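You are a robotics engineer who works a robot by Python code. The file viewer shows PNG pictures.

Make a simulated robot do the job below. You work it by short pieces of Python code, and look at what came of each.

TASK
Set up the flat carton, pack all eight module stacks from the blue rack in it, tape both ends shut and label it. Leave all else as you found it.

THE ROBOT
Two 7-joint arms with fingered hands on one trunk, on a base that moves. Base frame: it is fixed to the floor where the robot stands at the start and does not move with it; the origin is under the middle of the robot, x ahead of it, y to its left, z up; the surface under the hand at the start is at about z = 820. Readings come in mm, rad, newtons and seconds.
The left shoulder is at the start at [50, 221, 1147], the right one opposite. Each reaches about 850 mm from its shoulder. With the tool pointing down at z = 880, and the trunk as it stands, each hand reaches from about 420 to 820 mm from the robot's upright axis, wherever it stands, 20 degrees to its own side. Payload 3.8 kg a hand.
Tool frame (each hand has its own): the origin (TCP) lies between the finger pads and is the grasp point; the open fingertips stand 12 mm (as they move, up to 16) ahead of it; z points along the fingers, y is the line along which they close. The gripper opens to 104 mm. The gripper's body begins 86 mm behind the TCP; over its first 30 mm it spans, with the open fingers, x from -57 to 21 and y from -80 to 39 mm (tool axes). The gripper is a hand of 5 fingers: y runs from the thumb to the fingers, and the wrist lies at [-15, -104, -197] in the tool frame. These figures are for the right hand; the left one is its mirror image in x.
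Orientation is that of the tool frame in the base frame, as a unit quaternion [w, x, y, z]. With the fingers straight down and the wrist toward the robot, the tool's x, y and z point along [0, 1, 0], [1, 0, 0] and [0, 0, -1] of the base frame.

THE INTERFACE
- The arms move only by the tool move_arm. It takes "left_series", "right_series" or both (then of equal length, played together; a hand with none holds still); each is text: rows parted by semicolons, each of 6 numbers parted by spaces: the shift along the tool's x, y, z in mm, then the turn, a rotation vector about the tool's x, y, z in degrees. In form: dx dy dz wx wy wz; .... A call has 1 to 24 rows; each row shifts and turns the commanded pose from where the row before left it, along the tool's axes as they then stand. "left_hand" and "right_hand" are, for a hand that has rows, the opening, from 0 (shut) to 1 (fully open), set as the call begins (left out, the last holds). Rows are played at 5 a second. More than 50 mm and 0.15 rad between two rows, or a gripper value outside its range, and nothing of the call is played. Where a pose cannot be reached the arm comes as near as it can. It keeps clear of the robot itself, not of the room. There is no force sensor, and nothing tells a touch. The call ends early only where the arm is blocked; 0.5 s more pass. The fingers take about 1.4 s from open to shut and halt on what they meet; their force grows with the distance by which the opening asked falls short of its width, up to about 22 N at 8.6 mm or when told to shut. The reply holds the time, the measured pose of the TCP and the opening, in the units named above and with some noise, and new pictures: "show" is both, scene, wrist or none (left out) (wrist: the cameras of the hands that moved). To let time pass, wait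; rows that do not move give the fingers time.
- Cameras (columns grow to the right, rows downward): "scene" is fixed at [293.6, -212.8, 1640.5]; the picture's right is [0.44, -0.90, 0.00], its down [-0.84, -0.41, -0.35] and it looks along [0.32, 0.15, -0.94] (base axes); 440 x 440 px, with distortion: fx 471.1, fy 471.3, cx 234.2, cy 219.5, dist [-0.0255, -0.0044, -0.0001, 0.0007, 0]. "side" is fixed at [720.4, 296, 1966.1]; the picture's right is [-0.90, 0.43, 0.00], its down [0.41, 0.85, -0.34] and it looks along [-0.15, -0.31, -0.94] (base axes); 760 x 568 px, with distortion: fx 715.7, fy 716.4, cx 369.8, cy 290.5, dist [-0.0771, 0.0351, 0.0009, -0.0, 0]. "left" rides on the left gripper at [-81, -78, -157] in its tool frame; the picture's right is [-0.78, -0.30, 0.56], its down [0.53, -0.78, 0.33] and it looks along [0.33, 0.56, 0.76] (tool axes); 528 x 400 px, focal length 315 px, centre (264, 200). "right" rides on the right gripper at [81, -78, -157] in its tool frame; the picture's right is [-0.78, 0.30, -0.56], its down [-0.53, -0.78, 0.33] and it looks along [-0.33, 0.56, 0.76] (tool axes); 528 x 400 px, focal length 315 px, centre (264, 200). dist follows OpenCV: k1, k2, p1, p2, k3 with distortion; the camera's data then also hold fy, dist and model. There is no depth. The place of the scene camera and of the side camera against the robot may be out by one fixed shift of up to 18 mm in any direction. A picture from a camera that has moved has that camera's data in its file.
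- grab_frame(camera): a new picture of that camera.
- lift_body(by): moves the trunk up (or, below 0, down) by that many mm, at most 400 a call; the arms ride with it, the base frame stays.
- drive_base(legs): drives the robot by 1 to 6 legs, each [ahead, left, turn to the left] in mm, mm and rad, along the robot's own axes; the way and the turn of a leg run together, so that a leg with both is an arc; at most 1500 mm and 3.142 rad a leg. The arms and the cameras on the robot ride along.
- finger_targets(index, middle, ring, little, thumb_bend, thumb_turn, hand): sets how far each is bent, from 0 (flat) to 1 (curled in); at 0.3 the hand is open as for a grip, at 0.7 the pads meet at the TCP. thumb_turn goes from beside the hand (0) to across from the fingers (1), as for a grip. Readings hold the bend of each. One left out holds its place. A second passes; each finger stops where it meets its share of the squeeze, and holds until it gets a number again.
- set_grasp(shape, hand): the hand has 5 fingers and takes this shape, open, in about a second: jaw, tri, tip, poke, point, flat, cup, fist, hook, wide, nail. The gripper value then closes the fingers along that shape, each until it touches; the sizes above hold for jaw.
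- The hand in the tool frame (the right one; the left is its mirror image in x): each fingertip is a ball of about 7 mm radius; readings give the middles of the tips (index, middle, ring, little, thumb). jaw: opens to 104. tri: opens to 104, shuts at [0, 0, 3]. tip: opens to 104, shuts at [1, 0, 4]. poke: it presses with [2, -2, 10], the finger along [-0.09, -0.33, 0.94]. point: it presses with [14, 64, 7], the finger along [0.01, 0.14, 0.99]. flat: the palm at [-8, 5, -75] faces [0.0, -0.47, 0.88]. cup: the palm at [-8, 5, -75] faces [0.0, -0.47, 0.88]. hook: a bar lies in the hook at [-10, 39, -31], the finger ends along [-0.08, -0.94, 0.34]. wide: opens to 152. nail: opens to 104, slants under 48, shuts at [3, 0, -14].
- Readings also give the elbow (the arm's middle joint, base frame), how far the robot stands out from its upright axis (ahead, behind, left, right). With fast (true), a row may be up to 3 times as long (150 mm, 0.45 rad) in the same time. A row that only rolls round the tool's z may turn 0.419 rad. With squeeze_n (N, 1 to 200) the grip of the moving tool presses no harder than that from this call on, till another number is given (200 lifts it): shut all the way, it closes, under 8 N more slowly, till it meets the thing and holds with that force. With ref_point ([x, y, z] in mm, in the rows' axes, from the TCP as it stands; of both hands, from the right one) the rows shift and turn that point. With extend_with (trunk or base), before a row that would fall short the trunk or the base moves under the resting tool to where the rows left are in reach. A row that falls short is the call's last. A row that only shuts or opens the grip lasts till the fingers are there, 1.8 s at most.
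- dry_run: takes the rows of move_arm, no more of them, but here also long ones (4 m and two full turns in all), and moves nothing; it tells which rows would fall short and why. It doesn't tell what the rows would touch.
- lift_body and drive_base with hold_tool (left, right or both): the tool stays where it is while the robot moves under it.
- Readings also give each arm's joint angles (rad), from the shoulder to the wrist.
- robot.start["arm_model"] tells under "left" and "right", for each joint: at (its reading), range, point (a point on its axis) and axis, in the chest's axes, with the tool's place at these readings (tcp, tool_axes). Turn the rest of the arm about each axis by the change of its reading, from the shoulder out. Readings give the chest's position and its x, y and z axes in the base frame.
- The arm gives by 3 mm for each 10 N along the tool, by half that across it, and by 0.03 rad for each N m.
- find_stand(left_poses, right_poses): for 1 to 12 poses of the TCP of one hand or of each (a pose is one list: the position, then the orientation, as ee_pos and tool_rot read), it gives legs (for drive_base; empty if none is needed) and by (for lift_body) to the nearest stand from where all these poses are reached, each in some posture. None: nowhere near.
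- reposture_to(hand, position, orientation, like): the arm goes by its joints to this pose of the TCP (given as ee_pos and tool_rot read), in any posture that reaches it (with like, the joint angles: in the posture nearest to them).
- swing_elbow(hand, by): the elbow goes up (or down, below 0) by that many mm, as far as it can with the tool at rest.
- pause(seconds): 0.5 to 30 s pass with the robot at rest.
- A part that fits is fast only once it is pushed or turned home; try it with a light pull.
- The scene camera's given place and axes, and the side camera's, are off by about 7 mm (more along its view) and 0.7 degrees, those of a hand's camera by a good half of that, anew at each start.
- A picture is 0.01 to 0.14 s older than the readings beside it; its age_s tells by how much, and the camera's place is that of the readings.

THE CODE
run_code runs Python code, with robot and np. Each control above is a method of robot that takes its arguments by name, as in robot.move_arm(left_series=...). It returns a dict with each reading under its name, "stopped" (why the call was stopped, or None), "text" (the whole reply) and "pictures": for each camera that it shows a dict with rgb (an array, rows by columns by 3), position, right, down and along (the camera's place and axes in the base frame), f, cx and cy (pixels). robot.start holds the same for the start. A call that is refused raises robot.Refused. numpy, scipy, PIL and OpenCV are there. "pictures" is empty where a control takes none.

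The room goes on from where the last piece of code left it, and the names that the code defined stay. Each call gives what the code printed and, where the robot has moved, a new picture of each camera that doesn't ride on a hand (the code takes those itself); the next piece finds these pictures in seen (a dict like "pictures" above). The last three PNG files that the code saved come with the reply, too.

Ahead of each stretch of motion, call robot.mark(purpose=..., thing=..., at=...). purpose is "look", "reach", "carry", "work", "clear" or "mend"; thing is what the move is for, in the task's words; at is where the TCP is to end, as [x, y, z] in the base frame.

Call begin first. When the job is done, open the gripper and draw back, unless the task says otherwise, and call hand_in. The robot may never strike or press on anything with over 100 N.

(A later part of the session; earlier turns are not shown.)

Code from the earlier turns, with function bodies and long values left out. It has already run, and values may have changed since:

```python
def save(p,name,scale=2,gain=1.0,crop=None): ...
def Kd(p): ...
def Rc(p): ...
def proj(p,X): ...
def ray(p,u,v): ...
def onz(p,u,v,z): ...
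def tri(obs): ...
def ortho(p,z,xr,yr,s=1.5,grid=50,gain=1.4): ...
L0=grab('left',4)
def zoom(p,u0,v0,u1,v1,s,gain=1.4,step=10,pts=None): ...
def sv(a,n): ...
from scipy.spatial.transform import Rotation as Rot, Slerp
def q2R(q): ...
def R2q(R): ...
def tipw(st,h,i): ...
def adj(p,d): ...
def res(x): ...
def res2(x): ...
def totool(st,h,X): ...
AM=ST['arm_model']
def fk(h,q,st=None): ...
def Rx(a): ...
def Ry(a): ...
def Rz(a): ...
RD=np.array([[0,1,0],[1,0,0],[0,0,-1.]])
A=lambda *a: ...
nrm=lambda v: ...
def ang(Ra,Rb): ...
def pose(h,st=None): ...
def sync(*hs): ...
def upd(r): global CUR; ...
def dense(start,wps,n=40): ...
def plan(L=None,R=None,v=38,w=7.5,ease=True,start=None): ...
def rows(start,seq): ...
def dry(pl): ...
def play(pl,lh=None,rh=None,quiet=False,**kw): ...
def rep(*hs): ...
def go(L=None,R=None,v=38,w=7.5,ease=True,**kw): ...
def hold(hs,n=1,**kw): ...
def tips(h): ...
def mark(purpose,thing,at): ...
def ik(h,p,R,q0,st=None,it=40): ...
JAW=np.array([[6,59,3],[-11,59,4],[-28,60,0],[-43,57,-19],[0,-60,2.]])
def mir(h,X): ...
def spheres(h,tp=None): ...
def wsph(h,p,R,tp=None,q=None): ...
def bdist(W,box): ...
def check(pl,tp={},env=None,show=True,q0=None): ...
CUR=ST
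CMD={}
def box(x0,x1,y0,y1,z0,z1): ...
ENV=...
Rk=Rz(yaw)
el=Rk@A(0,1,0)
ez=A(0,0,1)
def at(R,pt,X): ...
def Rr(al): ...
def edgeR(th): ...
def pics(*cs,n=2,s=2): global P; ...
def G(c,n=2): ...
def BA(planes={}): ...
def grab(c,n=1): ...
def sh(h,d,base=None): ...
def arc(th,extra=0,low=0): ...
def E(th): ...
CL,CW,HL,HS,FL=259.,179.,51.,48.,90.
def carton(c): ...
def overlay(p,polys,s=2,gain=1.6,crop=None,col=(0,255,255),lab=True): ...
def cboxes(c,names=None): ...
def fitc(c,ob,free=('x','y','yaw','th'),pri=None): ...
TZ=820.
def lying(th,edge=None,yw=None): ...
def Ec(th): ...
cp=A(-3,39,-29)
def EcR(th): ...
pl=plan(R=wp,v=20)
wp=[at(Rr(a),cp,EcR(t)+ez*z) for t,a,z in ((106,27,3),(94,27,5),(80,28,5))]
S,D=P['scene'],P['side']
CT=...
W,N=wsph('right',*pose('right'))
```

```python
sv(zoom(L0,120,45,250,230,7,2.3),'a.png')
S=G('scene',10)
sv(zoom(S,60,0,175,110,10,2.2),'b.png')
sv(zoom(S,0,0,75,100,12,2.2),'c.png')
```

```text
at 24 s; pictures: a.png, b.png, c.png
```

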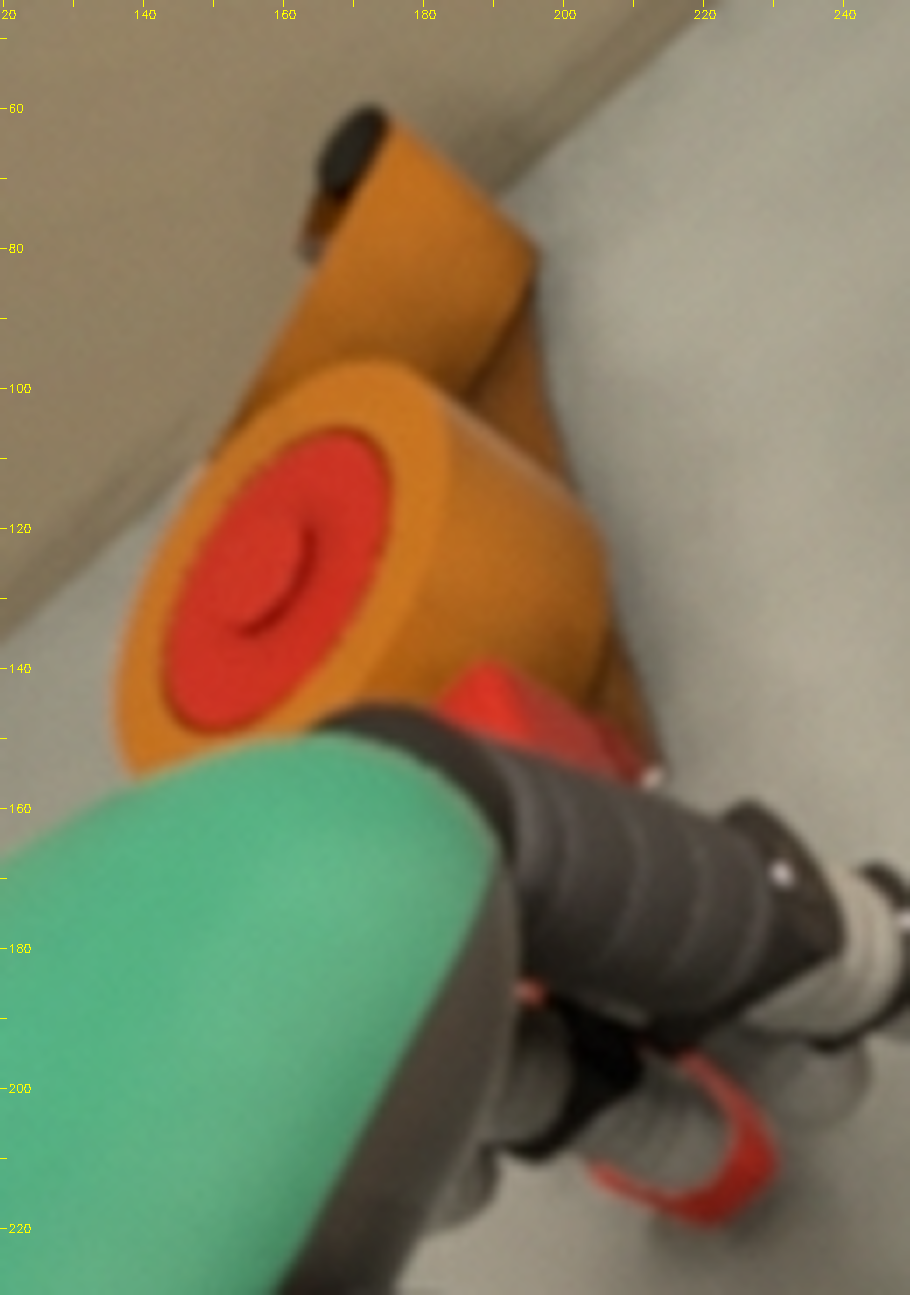

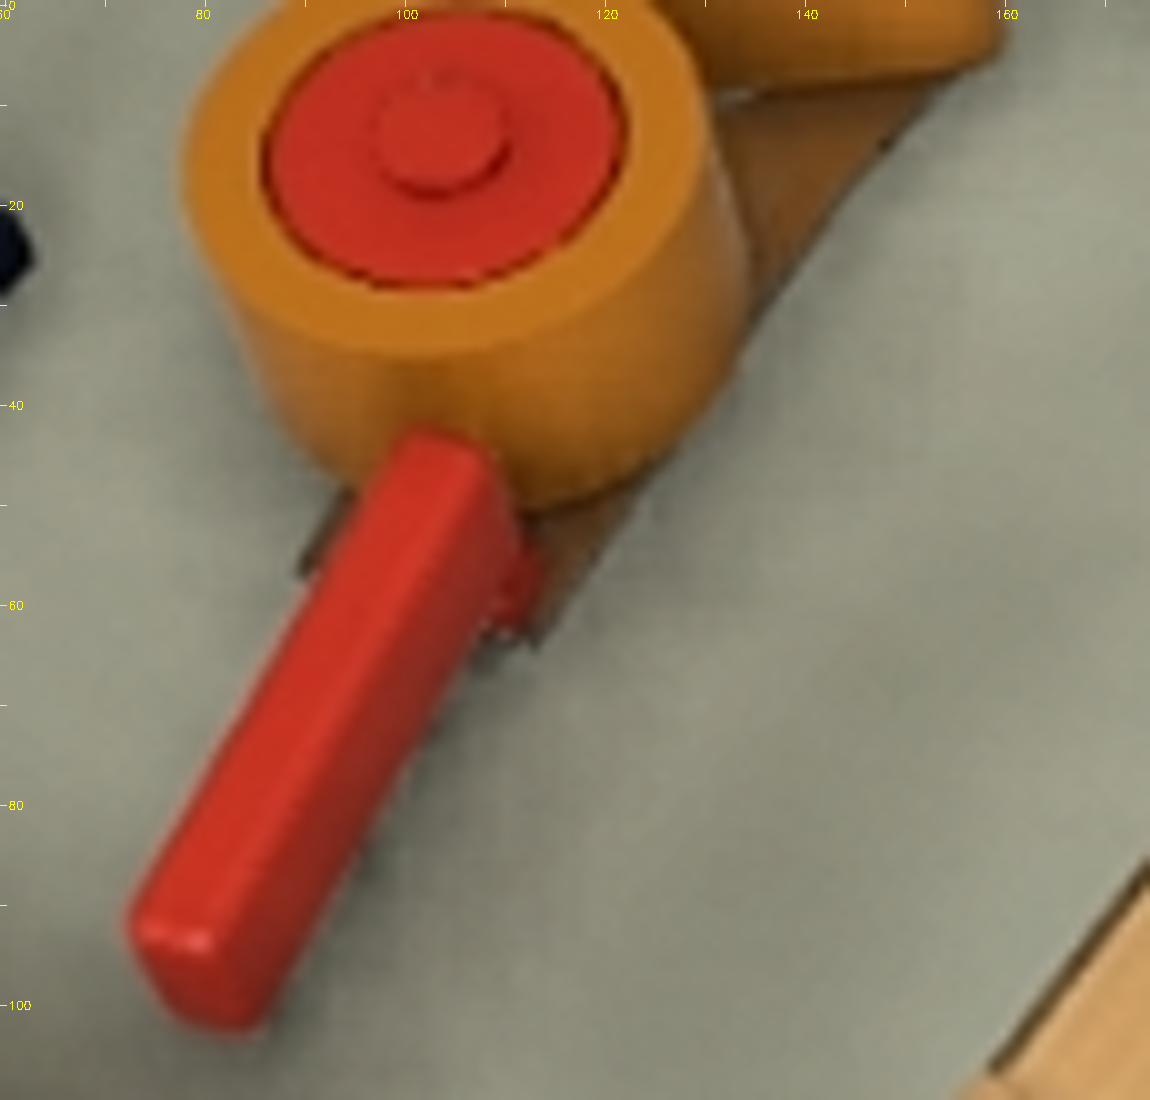

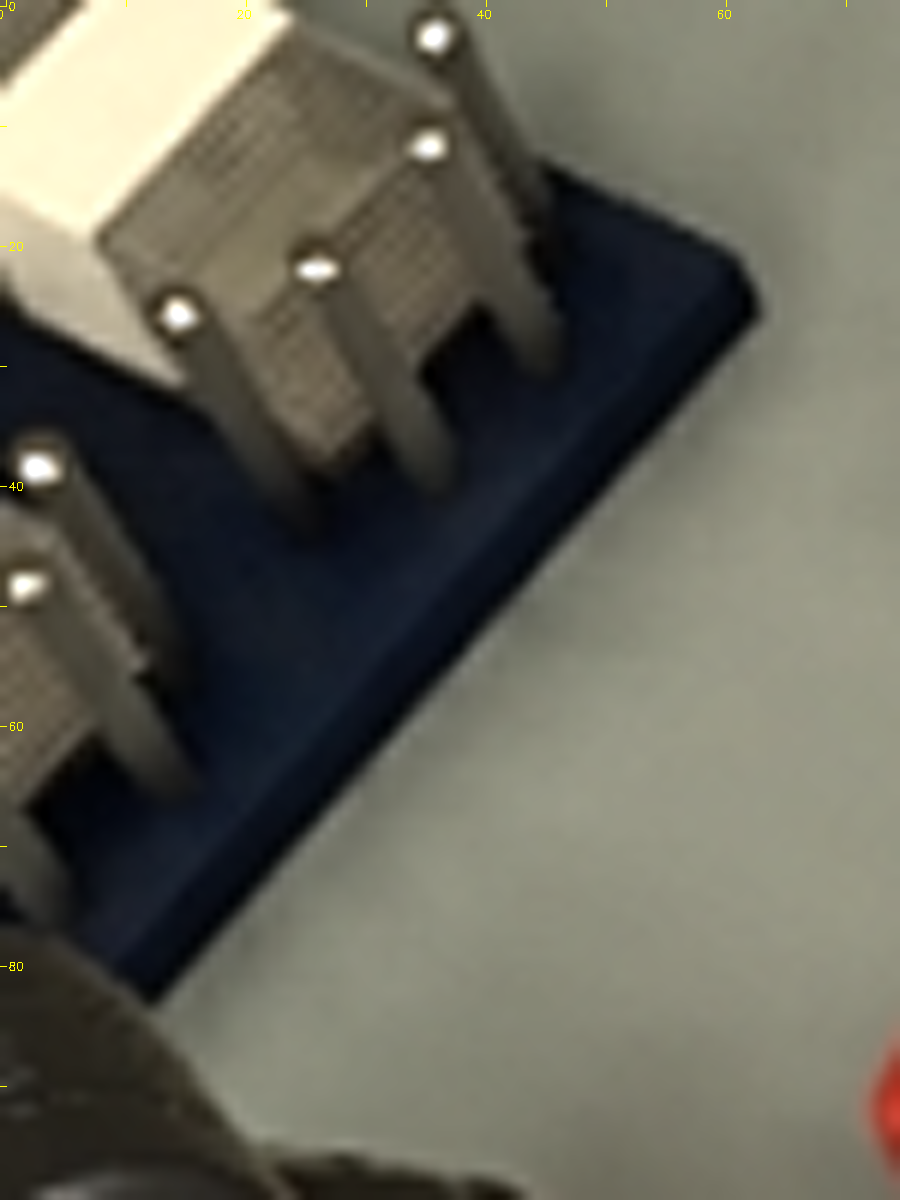

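```python
wp=[sh('right',-el*14+ez*2),sh('right',-el*32+ez*6)]
mark('clear','flat carton',wp[-1][0])
go(R=wp,v=14); print(CUR['right_fingertips'])
pics('right')
```

```text
right t=25.2 pos [ 540.7 -154.6 1002.1] err [ 0.26  1.52 -1.38] rot err [-0.67  0.14 -0.29] w 103.5 bend [0.3, 0.3, 0.3, 0.34, 0.3, 0.97] q [ 1.93  0.68 -1.65  1.54 -1.5   1.77 -0.63]
[[5.5, 59.1, 2.4], [-11.4, 58.9, 3.8], [-27.7, 60.6, -0.4], [-41.1, 55.2, -18.4], [-0.1, -58.3, 2.3]]
at 25 s; pictures: scene, side, right.png
```

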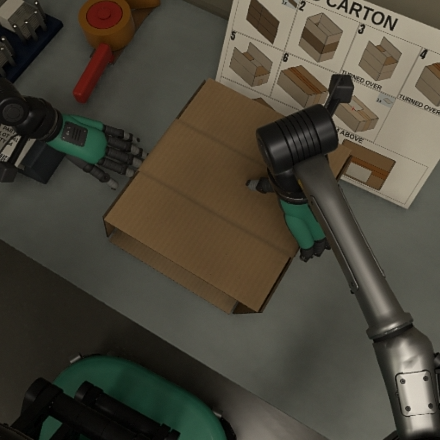

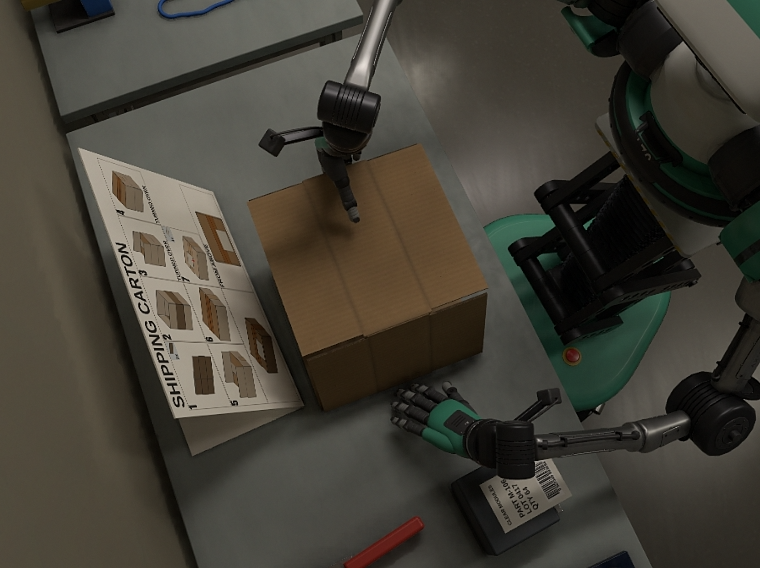

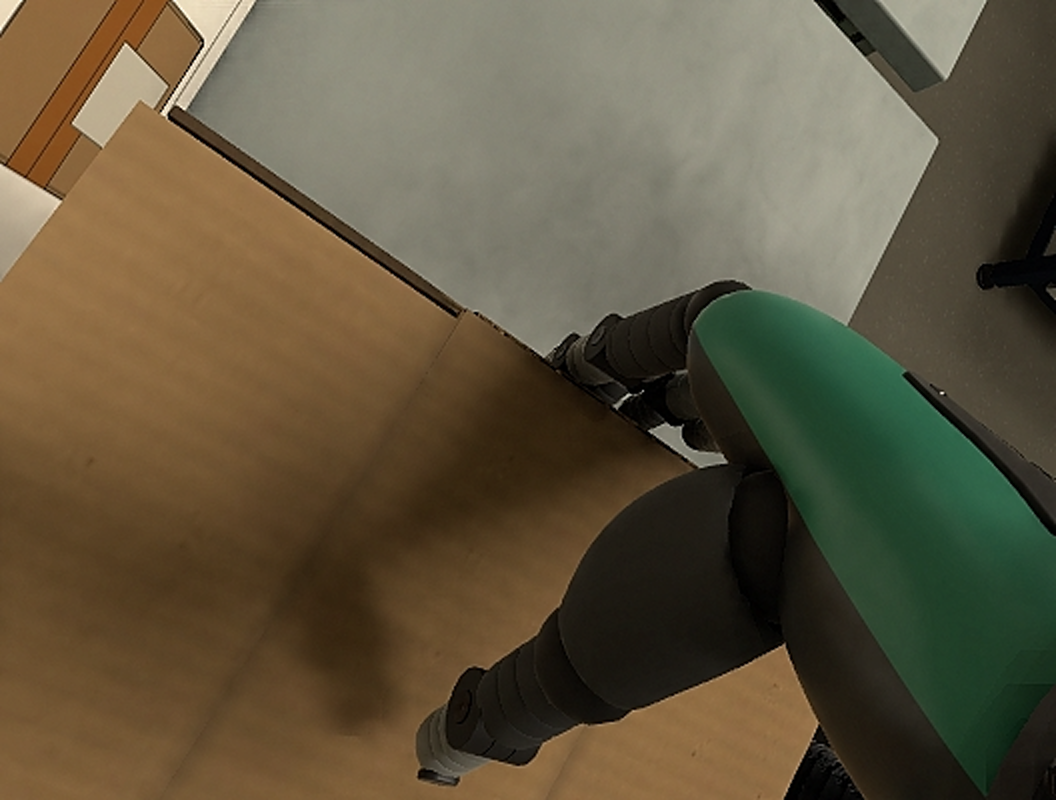

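```python
S,D=P['scene'],P['side']
CT=fitc(lying(74,A(560,107,823.5)),[(S,'Bm',2,103,218),(S,'Bm',3,257,311),(S,'Bp',2,210,80),(D,'Bm',3,417,144),(D,'Bp',3,248,202),(D,'Bm',2,486,288),(D,'Bp',2,303,353),(S,'Cm',3,109,238),(S,'Cm',2,232,314),(D,'Cp',3,322,410),(D,'Cm',3,482,353),(P['right'],'Bp',3,69,50),(P['right'],'B',3,233,154)],('x','y','z','yaw','roll','th'))
print(carton(CT)['C'])
EL=A(560,106,824)
ptLj=mir('left',(JAW[0]+JAW[1]+JAW[2])/3); ptRj=(JAW[0]+JAW[1]+JAW[2])/3
def Rl(al): return Rk@Rx(-al)@Rz(90)@RD
def side_grip(Cc,Rrot=np.eye(3),gap=0,al=50,up=12,half=CL/2+4+7):
    L=at(Rrot@Rl(al),ptLj,Cc+Rrot@(el*(half+gap)+ez*up)); R=at(Rrot@Rr(al),ptRj,Cc+Rrot@(-el*(half+gap)+ez*up)); return L,R
C1=EL-el*CL/2+ez*CW/2; print(C1)
Lg,Rg=side_grip(C1,gap=6,up=20)
p0,R0_=CMD['left']
def slerp(Ra,Rb,t): return Ra@Rot.from_rotvec(Rot.from_matrix(Ra.T@Rb).as_rotvec()*t).as_matrix()
w1=(p0+A(-10,5,75),Rz(-45)@RD@Rx(3))
w2=(A(535,225,975),Rk@Rx(-15)@Rz(15)@RD); w3=(A(545,185,990),Rk@Rx(-38)@Rz(60)@RD)
JL=mir('left',JAW)
envc=dict(ENV); envc.update(cboxes(CT,['A','Am','Ap','B','Bm','Bp']))
pl=plan([w1,w2,w3,sh('left',el*14+ez*8,Lg),Lg]); o=check(pl,{'left':JL},envc); print(dry(pl))
def tipseq(C1,C2,angs,gap=-5):
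    L=[];R=[]
    for a in angs:
        s=a/90; zc=TZ+max(0,142*np.sin(np.radians(a))+93.5*np.cos(np.radians(a)))+ (12*np.sin(np.pi*s)**.5 if 0<a<90 else 0)
        c=C1*(1-s)+C2*s; c[2]=zc
        l,r=side_grip(c,Rot.from_rotvec(-el*np.radians(a)).as_matrix(),gap); L.append(l);R.append(r)
    return L,R
C2=A(535,-20,962)
L,R=tipseq(C1,C2,[0,15,30,45,60,75,90])
pl2={'left':pl['left'][-6:]+L,'right':[Rg]*6+R}
o2=check(pl2,{'left':JL},q0={'left':o['left'][-6]}); print(np.array(o2['left'][-7:]),np.array(o2['right'][-7:]))
pl3={'left':pl['left'][::3]+L,'right':[Rg]*len(pl['left'][::3])+R}; print(dry(pl3))
```

```text
fit rms 1.77 t [547.47 -46.33 910.66] th 107.0 {'x': 1.8, 'y': 0.2, 'z': 1.1, 'yaw': 0.4, 'roll': -0.7, 'th': 1.0}
[[ 510.18  112.03  821.35]
 [ 487.69 -145.97  824.6 ]
 [ 589.31 -154.83  824.72]
 [ 611.8   103.17  821.47]]
[547.93 -22.94 913.5 ]
left 24 rows, ik err 0.2 q [ 1.26  0.43 -0.74  1.38  1.19 -1.93  2.19] {'table': (-4, 'tip', 0), 'disp': (-5, 'ttip', 0), 'B': (19, 'ttip', 23), 'Bp': (41, 'ttip', 23), 'A': (24, 'ttip', 23), 'Ap': (44, 'ttip', 23)}
hand-hand 135 at row 23
every row is in reach
left 13 rows, ik err 0.3 q [-0.21  0.15 -0.17  2.31  0.31 -0.38  1.37] {}
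right 13 rows, ik err 222.1 q [ 2.49 -0.36 -2.53  2.47 -2.82  1.77  1.82] {}
hand-hand 103 at row 11
[[ 1.24  0.4  -0.73  1.38  1.16 -1.92  2.2 ]
 [ 1.11  0.46 -0.58  1.73  1.03 -1.9   2.24]
 [ 0.92  0.44 -0.42  2.01  0.81 -1.86  2.19]
 [ 0.66  0.31 -0.27  2.24  0.51 -1.78  2.  ]
 [ 0.33  0.09 -0.16  2.41  0.24 -1.51  1.69]
 [ 0.    0.06 -0.15  2.45  0.21 -1.    1.51]
 [-0.21  0.15 -0.17  2.31  0.31 -0.38  1.37]] [[ 1.53  0.78 -1.25  1.58 -1.55  1.59 -0.69]
 [ 1.51  0.92 -1.16  1.89 -1.71  1.52 -0.58]
 [ 1.47  1.03 -1.11  2.15 -1.92  1.42 -0.47]
 [ 1.41  1.14 -1.14  2.37 -2.22  1.31 -0.34]
 [ 1.37  1.23 -1.31  2.47 -2.68  1.2  -0.16]
 [ 2.38  0.91 -2.53  2.47 -2.82  1.28  0.62]
 [ 2.49 -0.36 -2.53  2.47 -2.82  1.77  1.82]]
right hand would fall short: row 13, 14, 15 (row 13: joint 4 at its end (1 is at the shoulder); short by 3.0 mm and 0.035 rad; another posture of the arm reaches the last pose; with extend_with the robot looks for a place from which the rows are in reach)
at 25 s; pictures: scene, side
```

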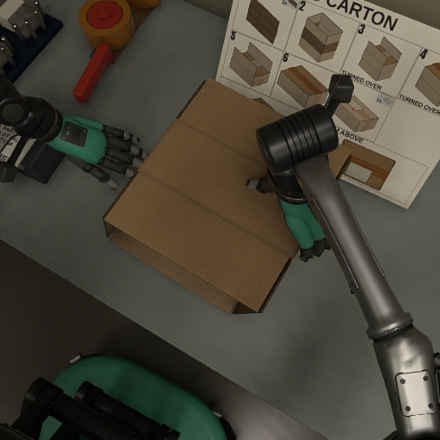

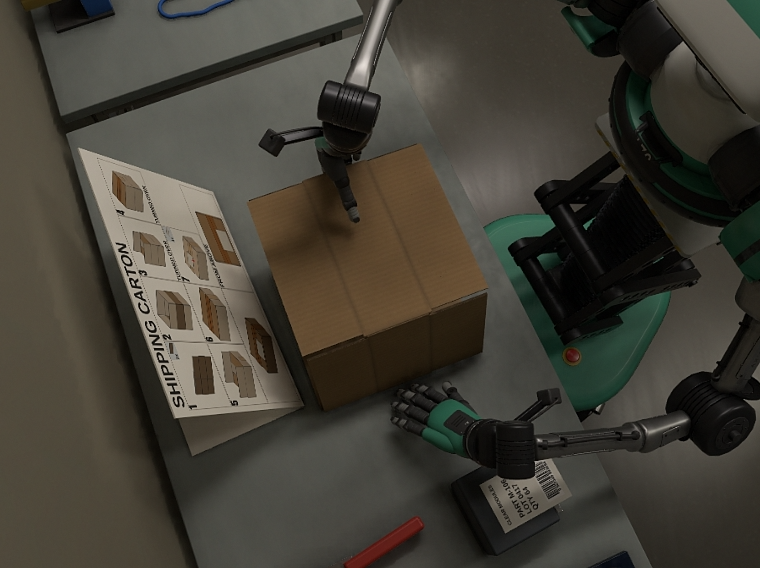

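```python
def vst(dz=0,dx=0,dy=0,st=None):
    s=dict(st or CUR); s['chest position']=list(np.array(s['chest position'])+[dx,dy,dz]); return s
def track(h,seq,q0,st):
    q=np.array(q0,float); out=[];es=[]
    for p,R in seq:
        q,e=ik(h,p,R,q,st,60); out.append(q); es.append(e)
    return np.array(out),np.array(es)
L,R=tipseq(C1,C2,np.arange(0,91,7.5))
for dz,dx in ((100,0),(170,0),(100,-50),(170,-40)):
    st=vst(dz,dx)
    qs,es=track('right',[CMD['right'],Rg]+R,CUR['right_joint angles'],st); print(dz,dx,es.max(),qs[[0,2,6,10,12,-1]])
    qs,es=track('left',pl['left']+L,CUR['left_joint angles'],st); print('L',es.max(),qs[[0,24,-1]])
```

```text
100 0 261.1487065123307 [[ 1.64  0.7  -1.54  1.57 -1.71  1.68 -0.61]
 [ 1.29  0.76 -1.2   1.56 -1.72  1.47 -0.75]
 [ 1.24  1.05 -1.18  2.16 -2.15  1.25 -0.44]
 [ 1.9   1.11 -2.21  2.45 -2.82  1.09  0.28]
 [ 2.5  -0.36 -2.53  2.47 -2.82  1.47  1.89]
 [ 2.13 -0.36 -2.53  2.34 -2.82  1.89  1.79]]
L 0.1391693685217849 [[ 0.51  0.44 -0.24  1.49  0.86 -1.41 -1.03]
 [ 0.9   0.16 -0.38  1.36  0.65 -1.95  1.94]
 [-0.24  0.22 -0.22  2.03  0.73 -0.06  0.96]]
170 0 277.3567552797703 [[ 1.46  0.68 -1.5   1.53 -1.85  1.61 -0.62]
 [ 1.16  0.72 -1.2   1.48 -1.81  1.37 -0.8 ]
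 [ 1.13  1.04 -1.28  2.11 -2.31  1.11 -0.41]
 [ 2.02  0.77 -2.53  2.34 -2.82  1.15  0.72]
 [ 2.25 -0.36 -2.53  2.39 -2.82  1.57  1.86]
 [ 1.85 -0.21 -2.53  2.09 -2.82  1.88  1.62]]
L 0.24703647640623078 [[ 0.48  0.36 -0.22  1.31  0.81 -1.28 -1.16]
 [ 0.76 -0.13 -0.02  1.27  0.14 -1.9   1.62]
 [-0.06  0.53 -0.54  1.79  1.23  0.36  0.71]]
100 -50 286.35537718746036 [[ 1.64  0.56 -1.52  1.29 -1.74  1.68 -0.75]
 [ 1.34  0.62 -1.19  1.28 -1.73  1.49 -0.88]
 [ 1.27  0.94 -1.18  1.96 -2.13  1.23 -0.54]
 [ 1.45  1.11 -1.69  2.27 -2.82  1.01  0.03]
 [ 2.18  0.45 -2.53  2.28 -2.82  1.33  1.04]
 [ 2.18 -0.36 -2.53  2.26 -2.82  1.74  1.78]]
L 0.14368506431913286 [[ 0.69  0.36 -0.26  1.23  0.83 -1.39 -1.11]
 [ 1.04 -0.03 -0.16  1.03  0.35 -1.9   1.72]
 [-0.07  0.16 -0.2   1.89  0.89 -0.11  0.79]]
170 -40 59.24024360258235 [[ 1.47  0.57 -1.48  1.31 -1.86  1.6  -0.74]
 [ 1.21  0.6  -1.19  1.26 -1.8   1.38 -0.91]
 [ 1.17  0.95 -1.27  1.95 -2.26  1.1  -0.49]
 [-0.08 -0.32  0.03  2.18 -2.82  0.94 -1.9 ]
 [-0.23 -0.3   0.02  2.07 -2.73  0.47 -2.22]
 [-0.2   0.12 -0.21  1.77 -2.52 -0.18 -2.15]]
L 0.31243480712598065 [[ 0.64  0.3  -0.24  1.08  0.8  -1.25 -1.23]
 [ 0.93 -0.14  0.03  1.    0.11 -1.79  1.58]
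 [ 0.1   0.54 -0.63  1.69  1.33  0.37  0.69]]
at 25 s; pictures: none, as the robot has not moved
```

```python
I0={'chest axes':np.eye(3),'chest position':[0,0,0]}
for h in ('left','right'):
    p,R_,pts,ax=fk(h,np.zeros(7),I0); print(p,R_); print(np.hstack([pts,ax]))
```

```text
[   4.66  206.02 -840.3 ] [[ 0.   0.8 -0.6]
 [ 1.  -0.  -0. ]
 [-0.  -0.6 -0.8]]
[[  39.7   152.1     0.2     0.     -1.      0.  ]
 [  39.7   221.1     0.2     1.      0.      0.  ]
 [  39.76  221.09  -87.43   -0.      0.      1.  ]
 [  69.36  221.05 -291.82   -0.     -1.      0.  ]
 [  39.85  221.06 -396.79   -0.      0.      1.  ]
 [  39.91  221.07 -619.82   -0.     -1.      0.  ]
 [  39.89  221.05 -674.9    -0.      0.      1.  ]]
[   4.67 -206.04 -840.08] [[-0.   0.8 -0.6]
 [ 1.   0.  -0. ]
 [ 0.  -0.6 -0.8]]
[[  39.7  -152.1     0.2     0.     -1.      0.  ]
 [  39.7  -221.1     0.2    -1.      0.     -0.  ]
 [  39.72 -221.06  -87.38    0.      0.     -1.  ]
 [  69.36 -221.08 -291.77    0.     -1.     -0.  ]
 [  39.79 -221.09 -396.72    0.      0.     -1.  ]
 [  39.86 -221.05 -619.74    0.     -1.     -0.  ]
 [  39.89 -221.08 -674.68    0.      0.     -1.  ]]
at 25 s; pictures: none, as the robot has not moved
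```

```python
lib3='''
SH=A(39.7,221.1,0.2); U0=A(29.66,0,-292.0); F0=A(-29.5,0,-328.0); RT0=np.array([[0,.7986,-.6018],[1,0,0],[0,-.6018,-.7986]]); WT=A(15,-104.4,-197.2)
RG=np.array(AM['left']['range']); MY=np.diag([1,-1,1.]); MX=np.diag([-1,1,1.])
PSI=np.radians(np.arange(-30,151,3.))
def allik(h,p,R,st=None):
    """returns q[psi,branch,7], margin[psi,branch], elbow[psi] ; psi 0 = elbow down, 90 = out"""
    st=st or CUR; C=np.array(st['chest axes']).T; c=np.array(st['chest position'])
    p=C.T@(p-c); R=C.T@R
    if h=='right': p=MY@p; R=MY@R@MX
    w=p+R@WT-SH; d=np.linalg.norm(w); lu,lf=np.linalg.norm(U0),np.linalg.norm(F0)
    cs=(d*d-lu*lu-lf*lf)/(2*lu*lf); over=max(0,d-lu-lf)
    q4=np.arccos(np.clip(cs,-1,1))+np.arctan2(29.66,292)+np.arctan2(29.5,328)
    R4=Rot.from_rotvec([0,-q4,0]).as_matrix(); w0=U0+R4@F0; e1=nrm(w0); e2=U0-e1*(U0@e1); e2=nrm(e2) if np.linalg.norm(e2)>1e-6 else A(-1,0,0)
    B0=np.array([e1,e2,np.cross(e1,e2)]).T
    n=w/d; dn=nrm(A(-.3,0,-1)-n*(A(-.3,0,-1)@n)); ou=np.cross(dn,n); ou*=np.sign(ou[1])
    E=np.cos(PSI)[:,None]*dn+np.sin(PSI)[:,None]*ou
    B=np.stack([np.tile(n,(len(PSI),1)),E,np.cross(n,E)],2); Rs=B@B0.T
    a=Rot.from_matrix(Rs).as_euler('YXZ'); qs=np.stack([-a[:,0],a[:,1],a[:,2]],1)
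    Rw=np.transpose(Rs@R4,(0,2,1))@(R@RT0.T); b=Rot.from_matrix(Rw).as_euler('ZYZ')
    wr=lambda x:(x+np.pi)%(2*np.pi)-np.pi
    Q=np.zeros((len(PSI),2,7)); Q[:,:,:3]=qs[:,None]; Q[:,:,3]=q4
    Q[:,0,4:]=np.stack([b[:,0],-b[:,1],b[:,2]],1); Q[:,1,4:]=np.stack([wr(b[:,0]+np.pi),b[:,1],wr(b[:,2]+np.pi)],1)
    M=np.minimum(Q-RG[:,0],RG[:,1]-Q); M[:,:,3]=np.minimum(M[:,:,3],q4-.45-over/100); M=M.min(2)
    El=(Rs@U0+SH)@(MY if h=='right' else np.eye(3))@C.T+c
    return Q,M,El
def dp(h,seq,st=None,q0=None,maxstep=.6,show=True):
    import warnings; warnings.simplefilter('ignore')
    Qs=[];cost=None;bk=[];Ms=[]
    for k,(p,R) in enumerate(seq):
        Q,M,El=allik(h,p,R,st[k] if isinstance(st,list) else st); Q=Q.reshape(-1,7); M=M.ravel(); c=np.maximum(0,.3-M)**2*10+(M<0.02)*50+np.repeat(np.maximum(0,.15-PSI),2)*3; Qs.append(Q); Ms.append(M)
        if cost is None: cost=c+(0 if q0 is None else 30*((Q-q0)**2).sum(1))
        else:
            D=np.abs(Qs[-2][:,None]-Q[None]); T=(D**2).sum(2)+100*np.maximum(0,D.max(2)-maxstep)
            tot=cost[:,None]+T; bk.append(tot.argmin(0)); cost=tot.min(0)+c
    i=cost.argmin(); idx=[i]
    for b in bk[::-1]: idx.append(b[idx[-1]])
    idx=idx[::-1]; q=np.array([Qs[k][i] for k,i in enumerate(idx)]); m=np.array([Ms[k][i] for k,i in enumerate(idx)])
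    if show: print(h,'cost %.1f minmargin %.2f at %d maxstep %.2f'%(cost.min(),m.min(),m.argmin(),np.abs(np.diff(q,axis=0)).max() if len(q)>1 else 0),'psi',np.degrees(PSI[np.array(idx)//2]).round()[::max(1,len(q)//8)])
    return q,m
'''
open('lib3.py','w').write(lib3); exec(lib3)
for h in ('left','right'):
    Q,M,El=allik(h,*pose(h)); d=np.abs(Q-CUR[h+'_joint angles']).max(2); i=np.unravel_index(d.argmin(),d.shape); print(Q[i],CUR[h+'_joint angles'],np.degrees(PSI[i[0]]),El[i[0]],CUR[h+'_elbow'])
def tipseq(C1,C2,angs,gap=-5,al=50,a0=0,up=12):
    L=[];R=[]
    for a in angs:
        s=a/90; zc=TZ+max(0,142*np.sin(np.radians(a))+93.5*np.cos(np.radians(a)))+ (12*np.sin(np.pi*s)**.5 if 0<a<90 else 0)
        c=C1*(1-s)+C2*s; c[2]=zc; Rr_=Rot.from_rotvec(-el*np.radians(a)).as_matrix(); R0=Rot.from_rotvec(el*np.radians(a0)).as_matrix()
        l,r=side_grip(c+Rr_@ez*up,Rr_@R0,gap,al,0); L.append(l);R.append(r)
    return L,R
for dz in (0,100,180):
  for al,a0 in ((50,0),(60,0),(60,22)):
    L,R=tipseq(C1,A(550,-20,962),np.arange(0,91,7.5),al=al,a0=a0); st=vst(dz); print(dz,al,a0)
    q,m=dp('right',[CMD['right']]+R,st,np.array(CUR['right_joint angles']),1.0); print(q[1],q[-1])
    q,m=dp('left',L,st)
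```

```text
[ 0.64  0.54 -0.3   1.63  0.98 -1.57 -0.93] [0.646, 0.553, -0.318, 1.62, 0.991, -1.56, -0.925] 33.0 [196.35 364.85 940.16] [196.4, 368.7, 941.1]
[ 1.92  0.67 -1.65  1.53 -1.5   1.77 -0.62] [1.927, 0.677, -1.651, 1.536, -1.501, 1.77, -0.628] 99.0 [ 290.97 -379.86 1199.76] [290.4, -380.3, 1198.5]
0 50 0
right cost 216.3 minmargin -0.27 at 11 maxstep 0.80 psi [ 99.  84.  78.  72.  66.  63.  60.  57.  54.  48.  30. -15. -24. -15.]
[ 1.64  0.8  -1.39  1.58 -1.47  1.52 -0.7 ] [-0.33 -0.25 -0.09  2.35 -2.72  0.4  -2.23]
left cost 2.3 minmargin 0.10 at 9 maxstep 0.28 psi [69. 66. 63. 60. 57. 54. 51. 48. 45. 42. 39. 33. 27.]
0 60 0
right cost 105.6 minmargin 0.00 at 10 maxstep 0.40 psi [99. 78. 72. 66. 60. 54. 48. 42. 36. 30. 24. 18. 12. 12.]
[ 1.53  0.89 -1.28  1.6  -1.4   1.44 -0.79] [-0.27  0.2  -0.06  2.34 -2.64  0.36 -1.88]
left cost 1.4 minmargin 0.15 at 9 maxstep 0.25 psi [57. 54. 51. 48. 48. 48. 48. 48. 48. 48. 45. 42. 39.]
0 60 22
right cost 3.7 minmargin 0.04 at 12 maxstep 0.48 psi [99. 81. 75. 69. 63. 60. 57. 54. 51. 48. 45. 42. 39. 33.]
[ 1.63  0.62 -1.41  1.06 -1.14  1.73 -0.9 ] [-0.01  0.56 -0.12  2.47 -2.82  0.93 -1.13]
left cost 1.5 minmargin 0.19 at 12 maxstep 0.32 psi [90. 84. 78. 72. 69. 66. 63. 60. 60. 60. 60. 60. 57.]
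100 50 0
right cost 163.5 minmargin 0.05 at 5 maxstep 2.32 psi [ 99.  99. 105. 111. 117. 126.  30.  30.  30.  27.  24.  21.  15.   3.]
[ 1.72  0.79 -1.78  1.56 -1.41  1.2  -0.75] [-0.33  0.05 -0.16  2.08 -0.72 -0.05  2.26]
left cost 1.0 minmargin 0.23 at 8 maxstep 0.28 psi [54. 51. 48. 45. 42. 39. 36. 33. 30. 27. 24. 21. 18.]
100 60 0
right cost 6.5 minmargin 0.11 at 10 maxstep 0.67 psi [99. 81. 72. 66. 60. 54. 45. 36. 27. 18.  9.  9.  9. 21.]
[ 1.37  0.88 -1.35  1.57 -1.48  1.26 -0.86] [-0.29  0.33 -0.16  2.07 -1.83  0.02 -2.66]
left cost 0.7 minmargin 0.28 at 8 maxstep 0.28 psi [42. 39. 39. 39. 39. 39. 39. 39. 39. 36. 36. 36. 39.]
100 60 22
right cost 5.3 minmargin 0.10 at 12 maxstep 0.58 psi [99. 75. 66. 60. 54. 48. 45. 42. 39. 36. 30. 24. 15.  9.]
[ 1.39  0.57 -1.28  0.99 -1.32  1.65 -1.  ] [-0.22  0.15 -0.04  2.28 -2.72  0.71 -1.7 ]
left cost 1.6 minmargin 0.06 at 0 maxstep 0.43 psi [63. 63. 60. 57. 54. 51. 51. 51. 51. 51. 51. 48. 45.]
180 50 0
right cost 154.2 minmargin 0.15 at 4 maxstep 2.22 psi [102. 102. 108. 114. 123.  18.  18.  18.  18.  15.  12.   9.   3.   0.]
[ 1.6   0.73 -1.85  1.47 -1.45  1.05 -0.79] [-0.29 -0.   -0.12  1.8  -0.11  0.2   1.63]
left cost 0.8 minmargin 0.28 at 0 maxstep 0.28 psi [33. 33. 30. 30. 30. 30. 27. 24. 21. 18. 18. 18. 18.]
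180 60 0
right cost 10.1 minmargin 0.13 at 9 maxstep 0.45 psi [102.  81.  72.  66.  60.  54.  45.  36.  24.  12.   9.  12.  21.  33.]
[ 1.22  0.82 -1.35  1.46 -1.56  1.14 -0.94] [-0.19  0.46 -0.35  1.79 -2.41 -0.28 -1.99]
left cost 1.5 minmargin 0.29 at 0 maxstep 0.39 psi [24. 24. 24. 24. 24. 24. 24. 24. 24. 24. 27. 42. 57.]
180 60 22
right cost 10.3 minmargin 0.13 at 11 maxstep 0.70 psi [102.  78.  69.  63.  57.  51.  48.  45.  39.  33.  27.  18.   9.   9.]
[ 1.31  0.48 -1.34  0.82 -1.33  1.54 -1.14] [-0.26  0.14 -0.06  2.06 -2.59  0.48 -1.89]
left cost 57.5 minmargin -0.36 at 0 maxstep 0.62 psi [45. 45. 45. 42. 42. 42. 42. 42. 42. 42. 42. 42. 42.]
at 25 s; pictures: none, as the robot has not moved
```

```python
mark('reach','flat carton',CMD['left'][0]+ez*100)
r=upd(robot.lift_body(by=100,hold_tool='right')); print(r['stopped'],r['chest position'],r['chest axes'],r['trunk travel left (down, up)']); rep()
r=upd(robot.set_grasp(shape='jaw',hand='left')); print(r['left_fingertips'])
sync('left')
C1=A(548,-23,913.3)
def side_grip(Cc,Rrot=np.eye(3),gap=0,al=55,up=5,half=CL/2+4+7):
    L=at(Rrot@Rl(al),ptLj,Cc+Rrot@(el*(half+gap)+ez*up)); R=at(Rrot@Rr(al),ptRj,Cc+Rrot@(-el*(half+gap)+ez*up)); return L,R
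Lg,Rg=side_grip(C1,gap=1,up=15)
w2=(A(530,235,975),Rk@Rx(-18)@Rz(10)@RD); w3=(A(548,180,990),Rk@Rx(-42)@Rz(62)@RD)
pl=plan([w2,w3,Lg]); o=check(pl,{},envc); print(dry(pl)); q,m=dp('left',pl['left'],q0=np.array(CUR['left_joint angles'])); print(q[-1])
```

```text
None [-15.5, 0.0, 1251.5] [[0.9988, 0.0, -0.0488], [0.0, 1.0, 0.0], [0.0488, 0.0, 0.9988]] [-325.0, 131.0]
left t=27.4 pos [532.4 224.2 922.4] err [-1.03 -1.48 97.37] rot err [0.13 0.12 0.03] w 95.7 bend [0.0, 0.0, 0.0, 0.0, 0.32, 0.0] q [ 0.68  0.58 -0.44  1.49  1.06 -1.49 -0.93]
right t=27.4 pos [ 542.8 -156.  1001.2] err [ 2.36  0.12 -2.28] rot err [-0.64  0.25 -0.27] w 103.5 bend [0.3, 0.3, 0.3, 0.34, 0.3, 0.97] q [ 1.72  0.61 -1.78  1.43 -1.57  1.56 -0.67]
[[-5.9, 60.1, 2.7], [11.3, 63.5, 4.6], [28.2, 67.9, -1.7], [45.3, 62.0, -21.3], [-8.8, -51.9, 3.7]]
left 24 rows, ik err 0.2 q [ 0.91  0.23 -0.43  1.2   0.82 -1.85  1.9 ] {'disp': (27, 'ttip', 0), 'B': (12, 'ttip', 23), 'Bp': (30, 'ttip', 23), 'A': (16, 'ttip', 23), 'Ap': (32, 'ttip', 23)}
hand-hand 142 at row 23
every row is in reach
left cost 0.7 minmargin 0.28 at 22 maxstep 0.17 psi [39. 39. 39. 42. 45. 45. 45. 45.]
[ 1.01  0.37 -0.7   1.2   1.09 -1.72  1.99]
at 28 s; pictures: scene, side
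```

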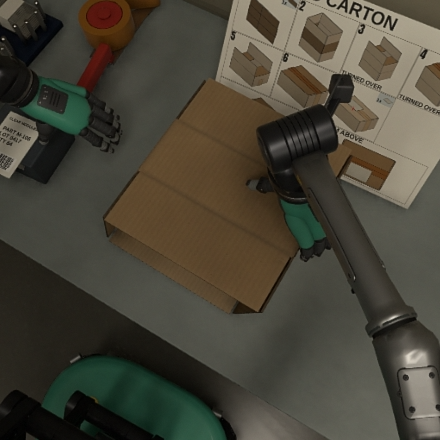

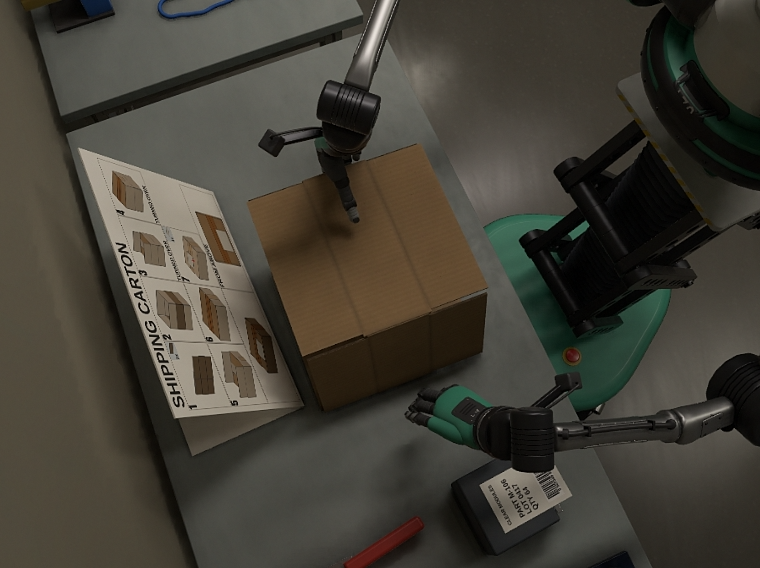

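```python
sync('right'); r0=CMD['right']
pl=plan([w2,w3,Lg],[r0,sh('right',el*5),sh('right',el*50+ez*2)],v=36); o=check(pl); 
mark('reach','flat carton',Lg[0])
play(pl); print(tips('left'),tips('right'))
pics('left','right')
```

```text
left 24 rows, ik err 0.2 q [ 0.91  0.23 -0.43  1.2   0.82 -1.85  1.9 ] {'disp': (27, 'ttip', 0)}
right 24 rows, ik err 0.3 q [ 1.71  0.48 -1.78  1.35 -1.55  1.57 -0.61] {}
hand-hand 93 at row 23
left t=33.7 pos [570.4  89.9 980.7] err [1.25 5.02 2.46] rot err [0.85 0.04 0.53] w 98.2 bend [0.29, 0.29, 0.3, 0.31, 0.35, 0.97] q [ 0.9   0.19 -0.36  1.19  0.73 -1.89  1.87]
right t=33.7 pos [ 543.7 -108.2 1004.8] err [-2.76 -1.08  0.3 ] rot err [-0.03 -0.06 -0.24] w 101.0 bend [0.31, 0.29, 0.3, 0.34, 0.3, 0.97] q [ 1.71  0.48 -1.77  1.36 -1.56  1.57 -0.61]
[[ 578.95  122.3   930.39]
 [ 562.25  124.12  929.85]
 [ 547.08  127.47  932.49]
 [ 531.63  142.75  945.17]
 [ 567.28   54.16 1027.81]] [[ 544.24 -160.38  975.53]
 [ 526.57 -159.12  973.34]
 [ 510.59 -159.09  977.35]
 [ 496.91 -161.17  995.82]
 [ 549.03  -55.62 1029.51]]
at 34 s; pictures: scene, side, left.png, right.png
```

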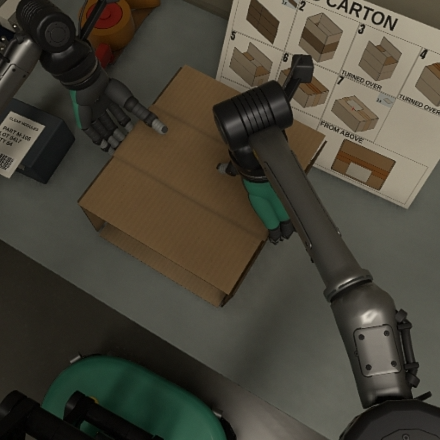

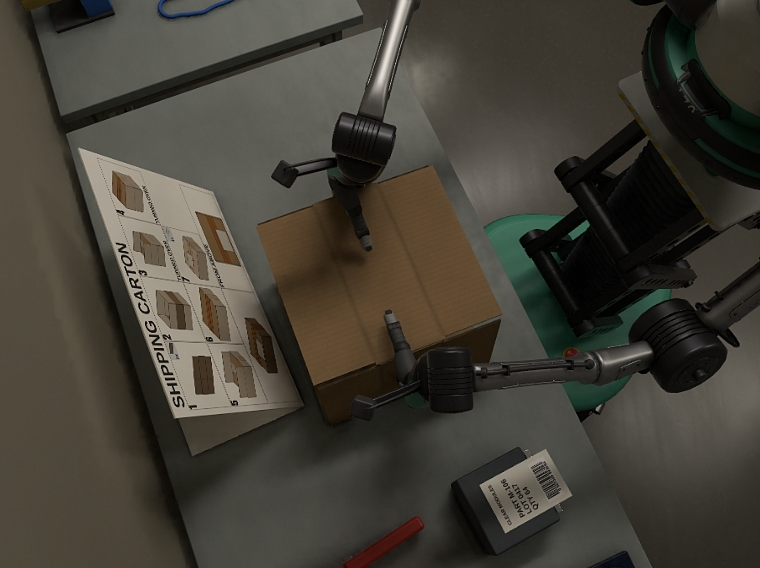

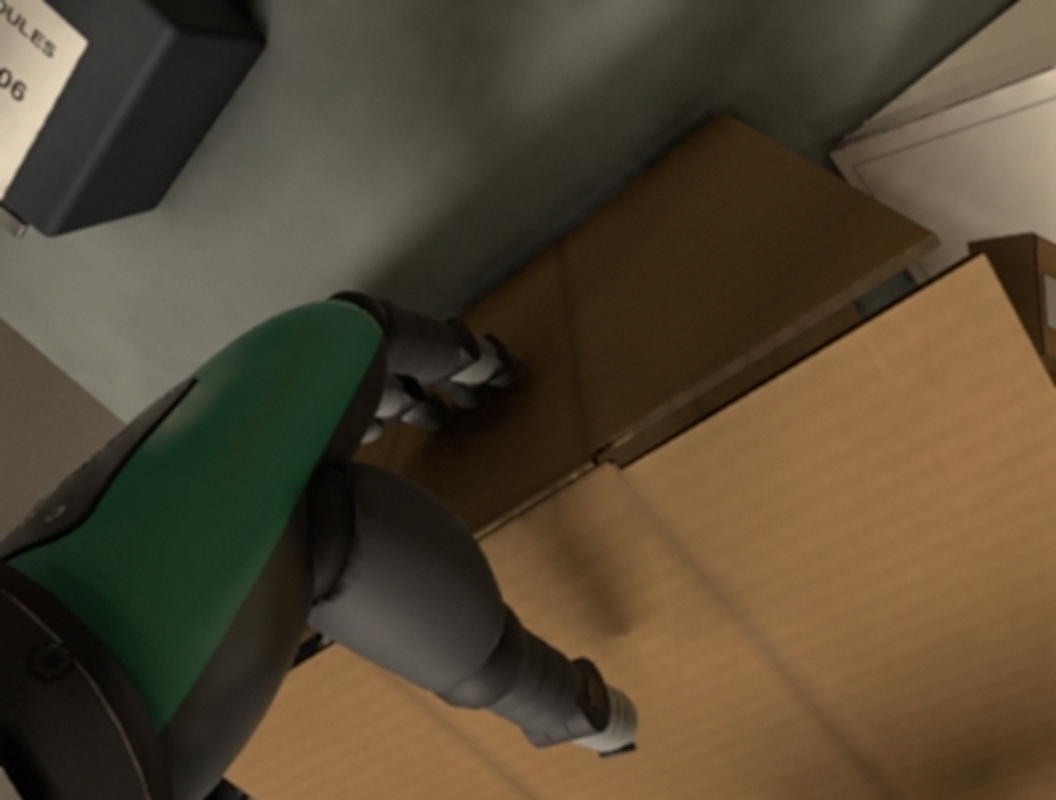

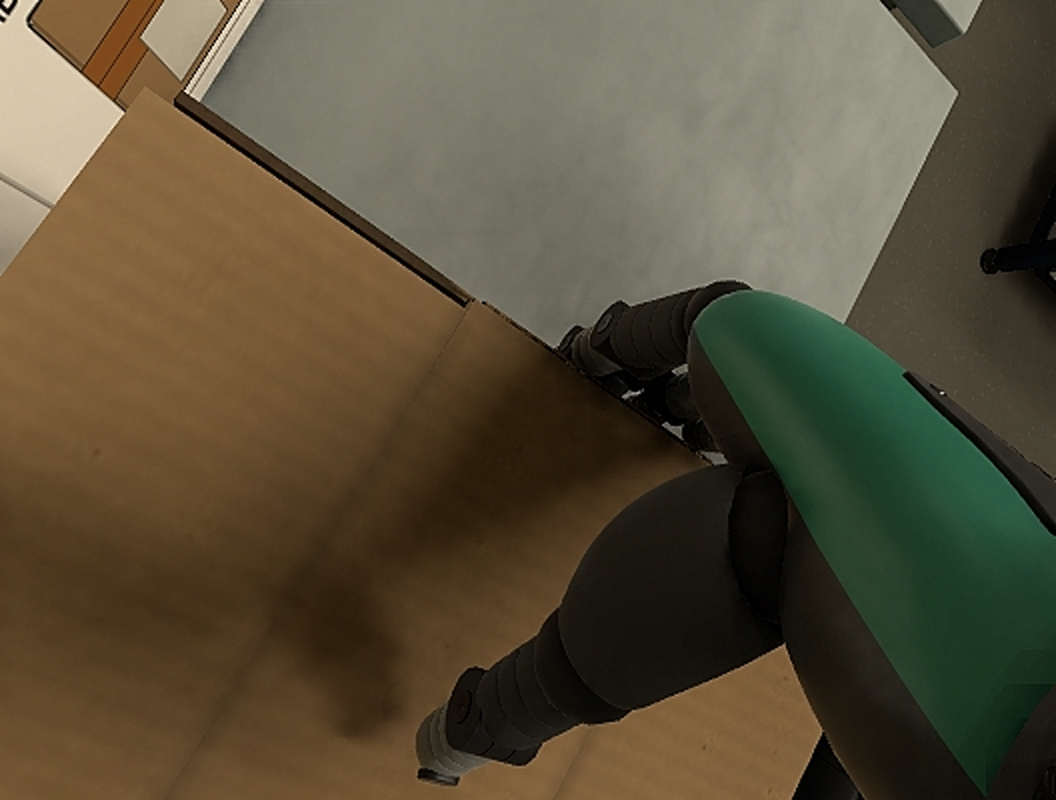

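```python
for h in ('left','right'):
    ps=[robot.grab_frame(camera=h)['pictures'][h] for i in range(6)]
    print(np.array([p['position'] for p in ps]).T)
    for s_ in ('0 0 0 0 0 0','0 0 -1000 0 0 0'):
        r=robot.dry_run(**{h+'_series':s_}); print(r['text'][-330:])
    print(tips(h)); print(np.array(CUR[h+'_fingertips'])@CMD[h][1].T+CMD[h][0])
```

```text
[[ 659.5  659.5  659.5  659.5  659.5  659.5]
 [ 163.9  163.9  163.9  163.9  163.9  163.9]
 [1134.6 1134.6 1134.6 1134.6 1134.6 1134.6]]
every row is in reach
left fingertips at the last pose, as now bent (base frame): [[579.0, 118.0, 930.0], [562.0, 120.0, 928.0], [546.0, 123.0, 931.0], [531.0, 138.0, 944.0], [566.0, 51.0, 1029.0]]
72.0 mm and 0.0 rad; no clear posture reaches the last pose from here; with extend_with the robot looks for a place from which the rows are in reach)
left fingertips at the last pose, as now bent (base frame): [[652.0, 934.0, 1503.0], [635.0, 936.0, 1502.0], [620.0, 939.0, 1504.0], [605.0, 954.0, 1517.0], [640.0, 867.0, 1602.0]]
[[ 578.95  122.3   930.39]
 [ 562.25  124.12  929.85]
 [ 547.08  127.47  932.49]
 [ 531.63  142.75  945.17]
 [ 567.28   54.16 1027.81]]
[[ 578.03  116.45  927.46]
 [ 561.34  118.41  926.89]
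 [ 546.21  121.94  929.46]
 [ 530.9   137.55  941.91]
 [ 565.67   49.86 1025.87]]
[[ 624.2  624.2  624.2  624.2  624.2  624.2]
 [-118.2 -118.2 -118.2 -118.2 -118.2 -118.2]
 [1179.6 1179.6 1179.6 1179.6 1179.6 1179.6]]
every row is in reach
right fingertips at the last pose, as now bent (base frame): [[547.0, -158.0, 976.0], [529.0, -157.0, 974.0], [513.0, -156.0, 977.0], [498.0, -159.0, 995.0], [551.0, -53.0, 1031.0]]
m and 0.0 rad; no clear posture reaches the last pose from here; with extend_with the robot looks for a place from which the rows are in reach)
right fingertips at the last pose, as now bent (base frame): [[502.0, -620.0, 1861.0], [484.0, -620.0, 1859.0], [467.0, -619.0, 1863.0], [453.0, -621.0, 1881.0], [506.0, -515.0, 1916.0]]
[[ 544.24 -160.38  975.53]
 [ 526.57 -159.12  973.34]
 [ 510.59 -159.09  977.35]
 [ 496.91 -161.17  995.82]
 [ 549.03  -55.62 1029.51]]
[[ 547.19 -159.28  975.21]
 [ 529.52 -158.09  973.03]
 [ 513.55 -158.14  977.06]
 [ 499.89 -160.28  995.54]
 [ 551.59  -54.53 1029.24]]
at 34 s; pictures: scene, side
```

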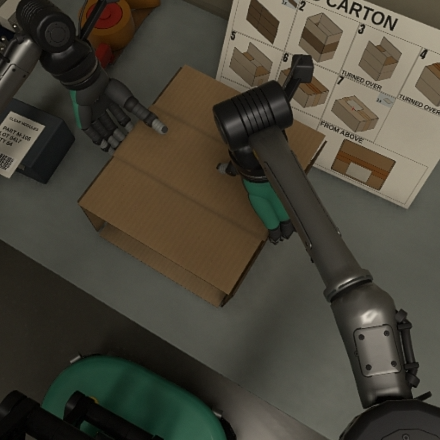

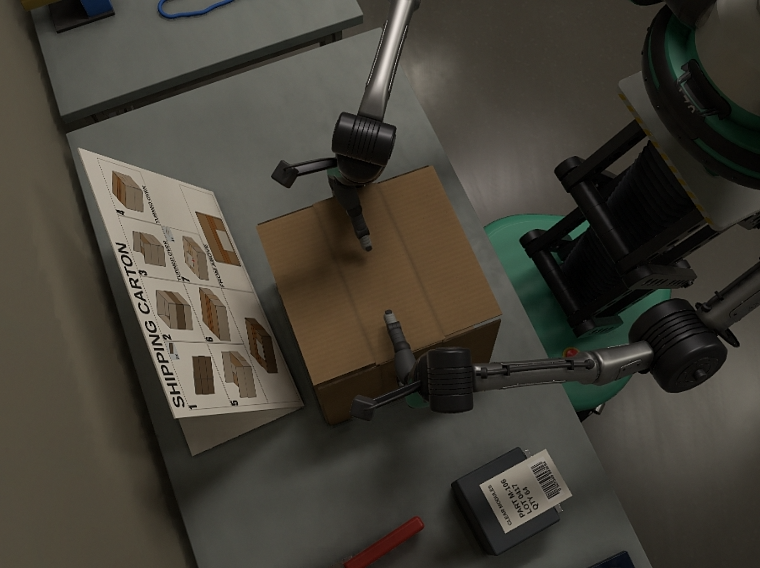

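```python
def csync(*hs):
    for h in hs or ('left','right'):
        f=lambda s: np.array(robot.dry_run(**{h+'_series':s})[h+' fingertips at the last pose, as now bent (base frame)'])
        t0=f('0 0 0 0 0 0'); z=nrm((f('0 0 3000 0 0 0')-t0).mean(0)); x=(f('3000 0 0 0 0 0')-t0).mean(0); x=nrm(x-z*(x@z))
        R=np.array([x,np.cross(z,x),z]).T; p=(t0-np.array(CUR[h+'_fingertips'])@R.T).mean(0)
        d=p-CMD[h][0]; a=np.degrees(ang(R,CMD[h][1]))
        if np.abs(d).max()>1 or a>.15: print('csync',h,d,round(a,2))
        CMD[h]=(p,R)
csync()
mark('work','flat carton',CMD['left'][0]-ez*17)
go([sh('left',ez*0),sh('left',-ez*9),sh('left',-ez*18)],[sh('right',el*14),sh('right',el*17),sh('right',el*17)],v=7)
print(tips('left'),tips('right'))
pics('left','right')
```

```text
Traceback (most recent call last):
  File "code38", line 10, in <module>
    csync()
    ~~~~~^^
  File "code38", line 5, in csync
    t0=f('0 0 0 0 0 0'); z=nrm((f('0 0 3000 0 0 0')-t0).mean(0)); x=(f('3000 0 0 0 0 0')-t0).mean(0); x=nrm(x-z*(x@z))
                                ~^^^^^^^^^^^^^^^^^^
  File "code38", line 4, in <lambda>
    f=lambda s: np.array(robot.dry_run(**{h+'_series':s})[h+' fingertips at the last pose, as now bent (base frame)'])
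                         ~~~~~~~~~~~~~^^^^^^^^^^^^^^^^^^^
Refused: 3000.0 is not a number from -1500 to 1500
at 34 s; pictures: scene, side
```

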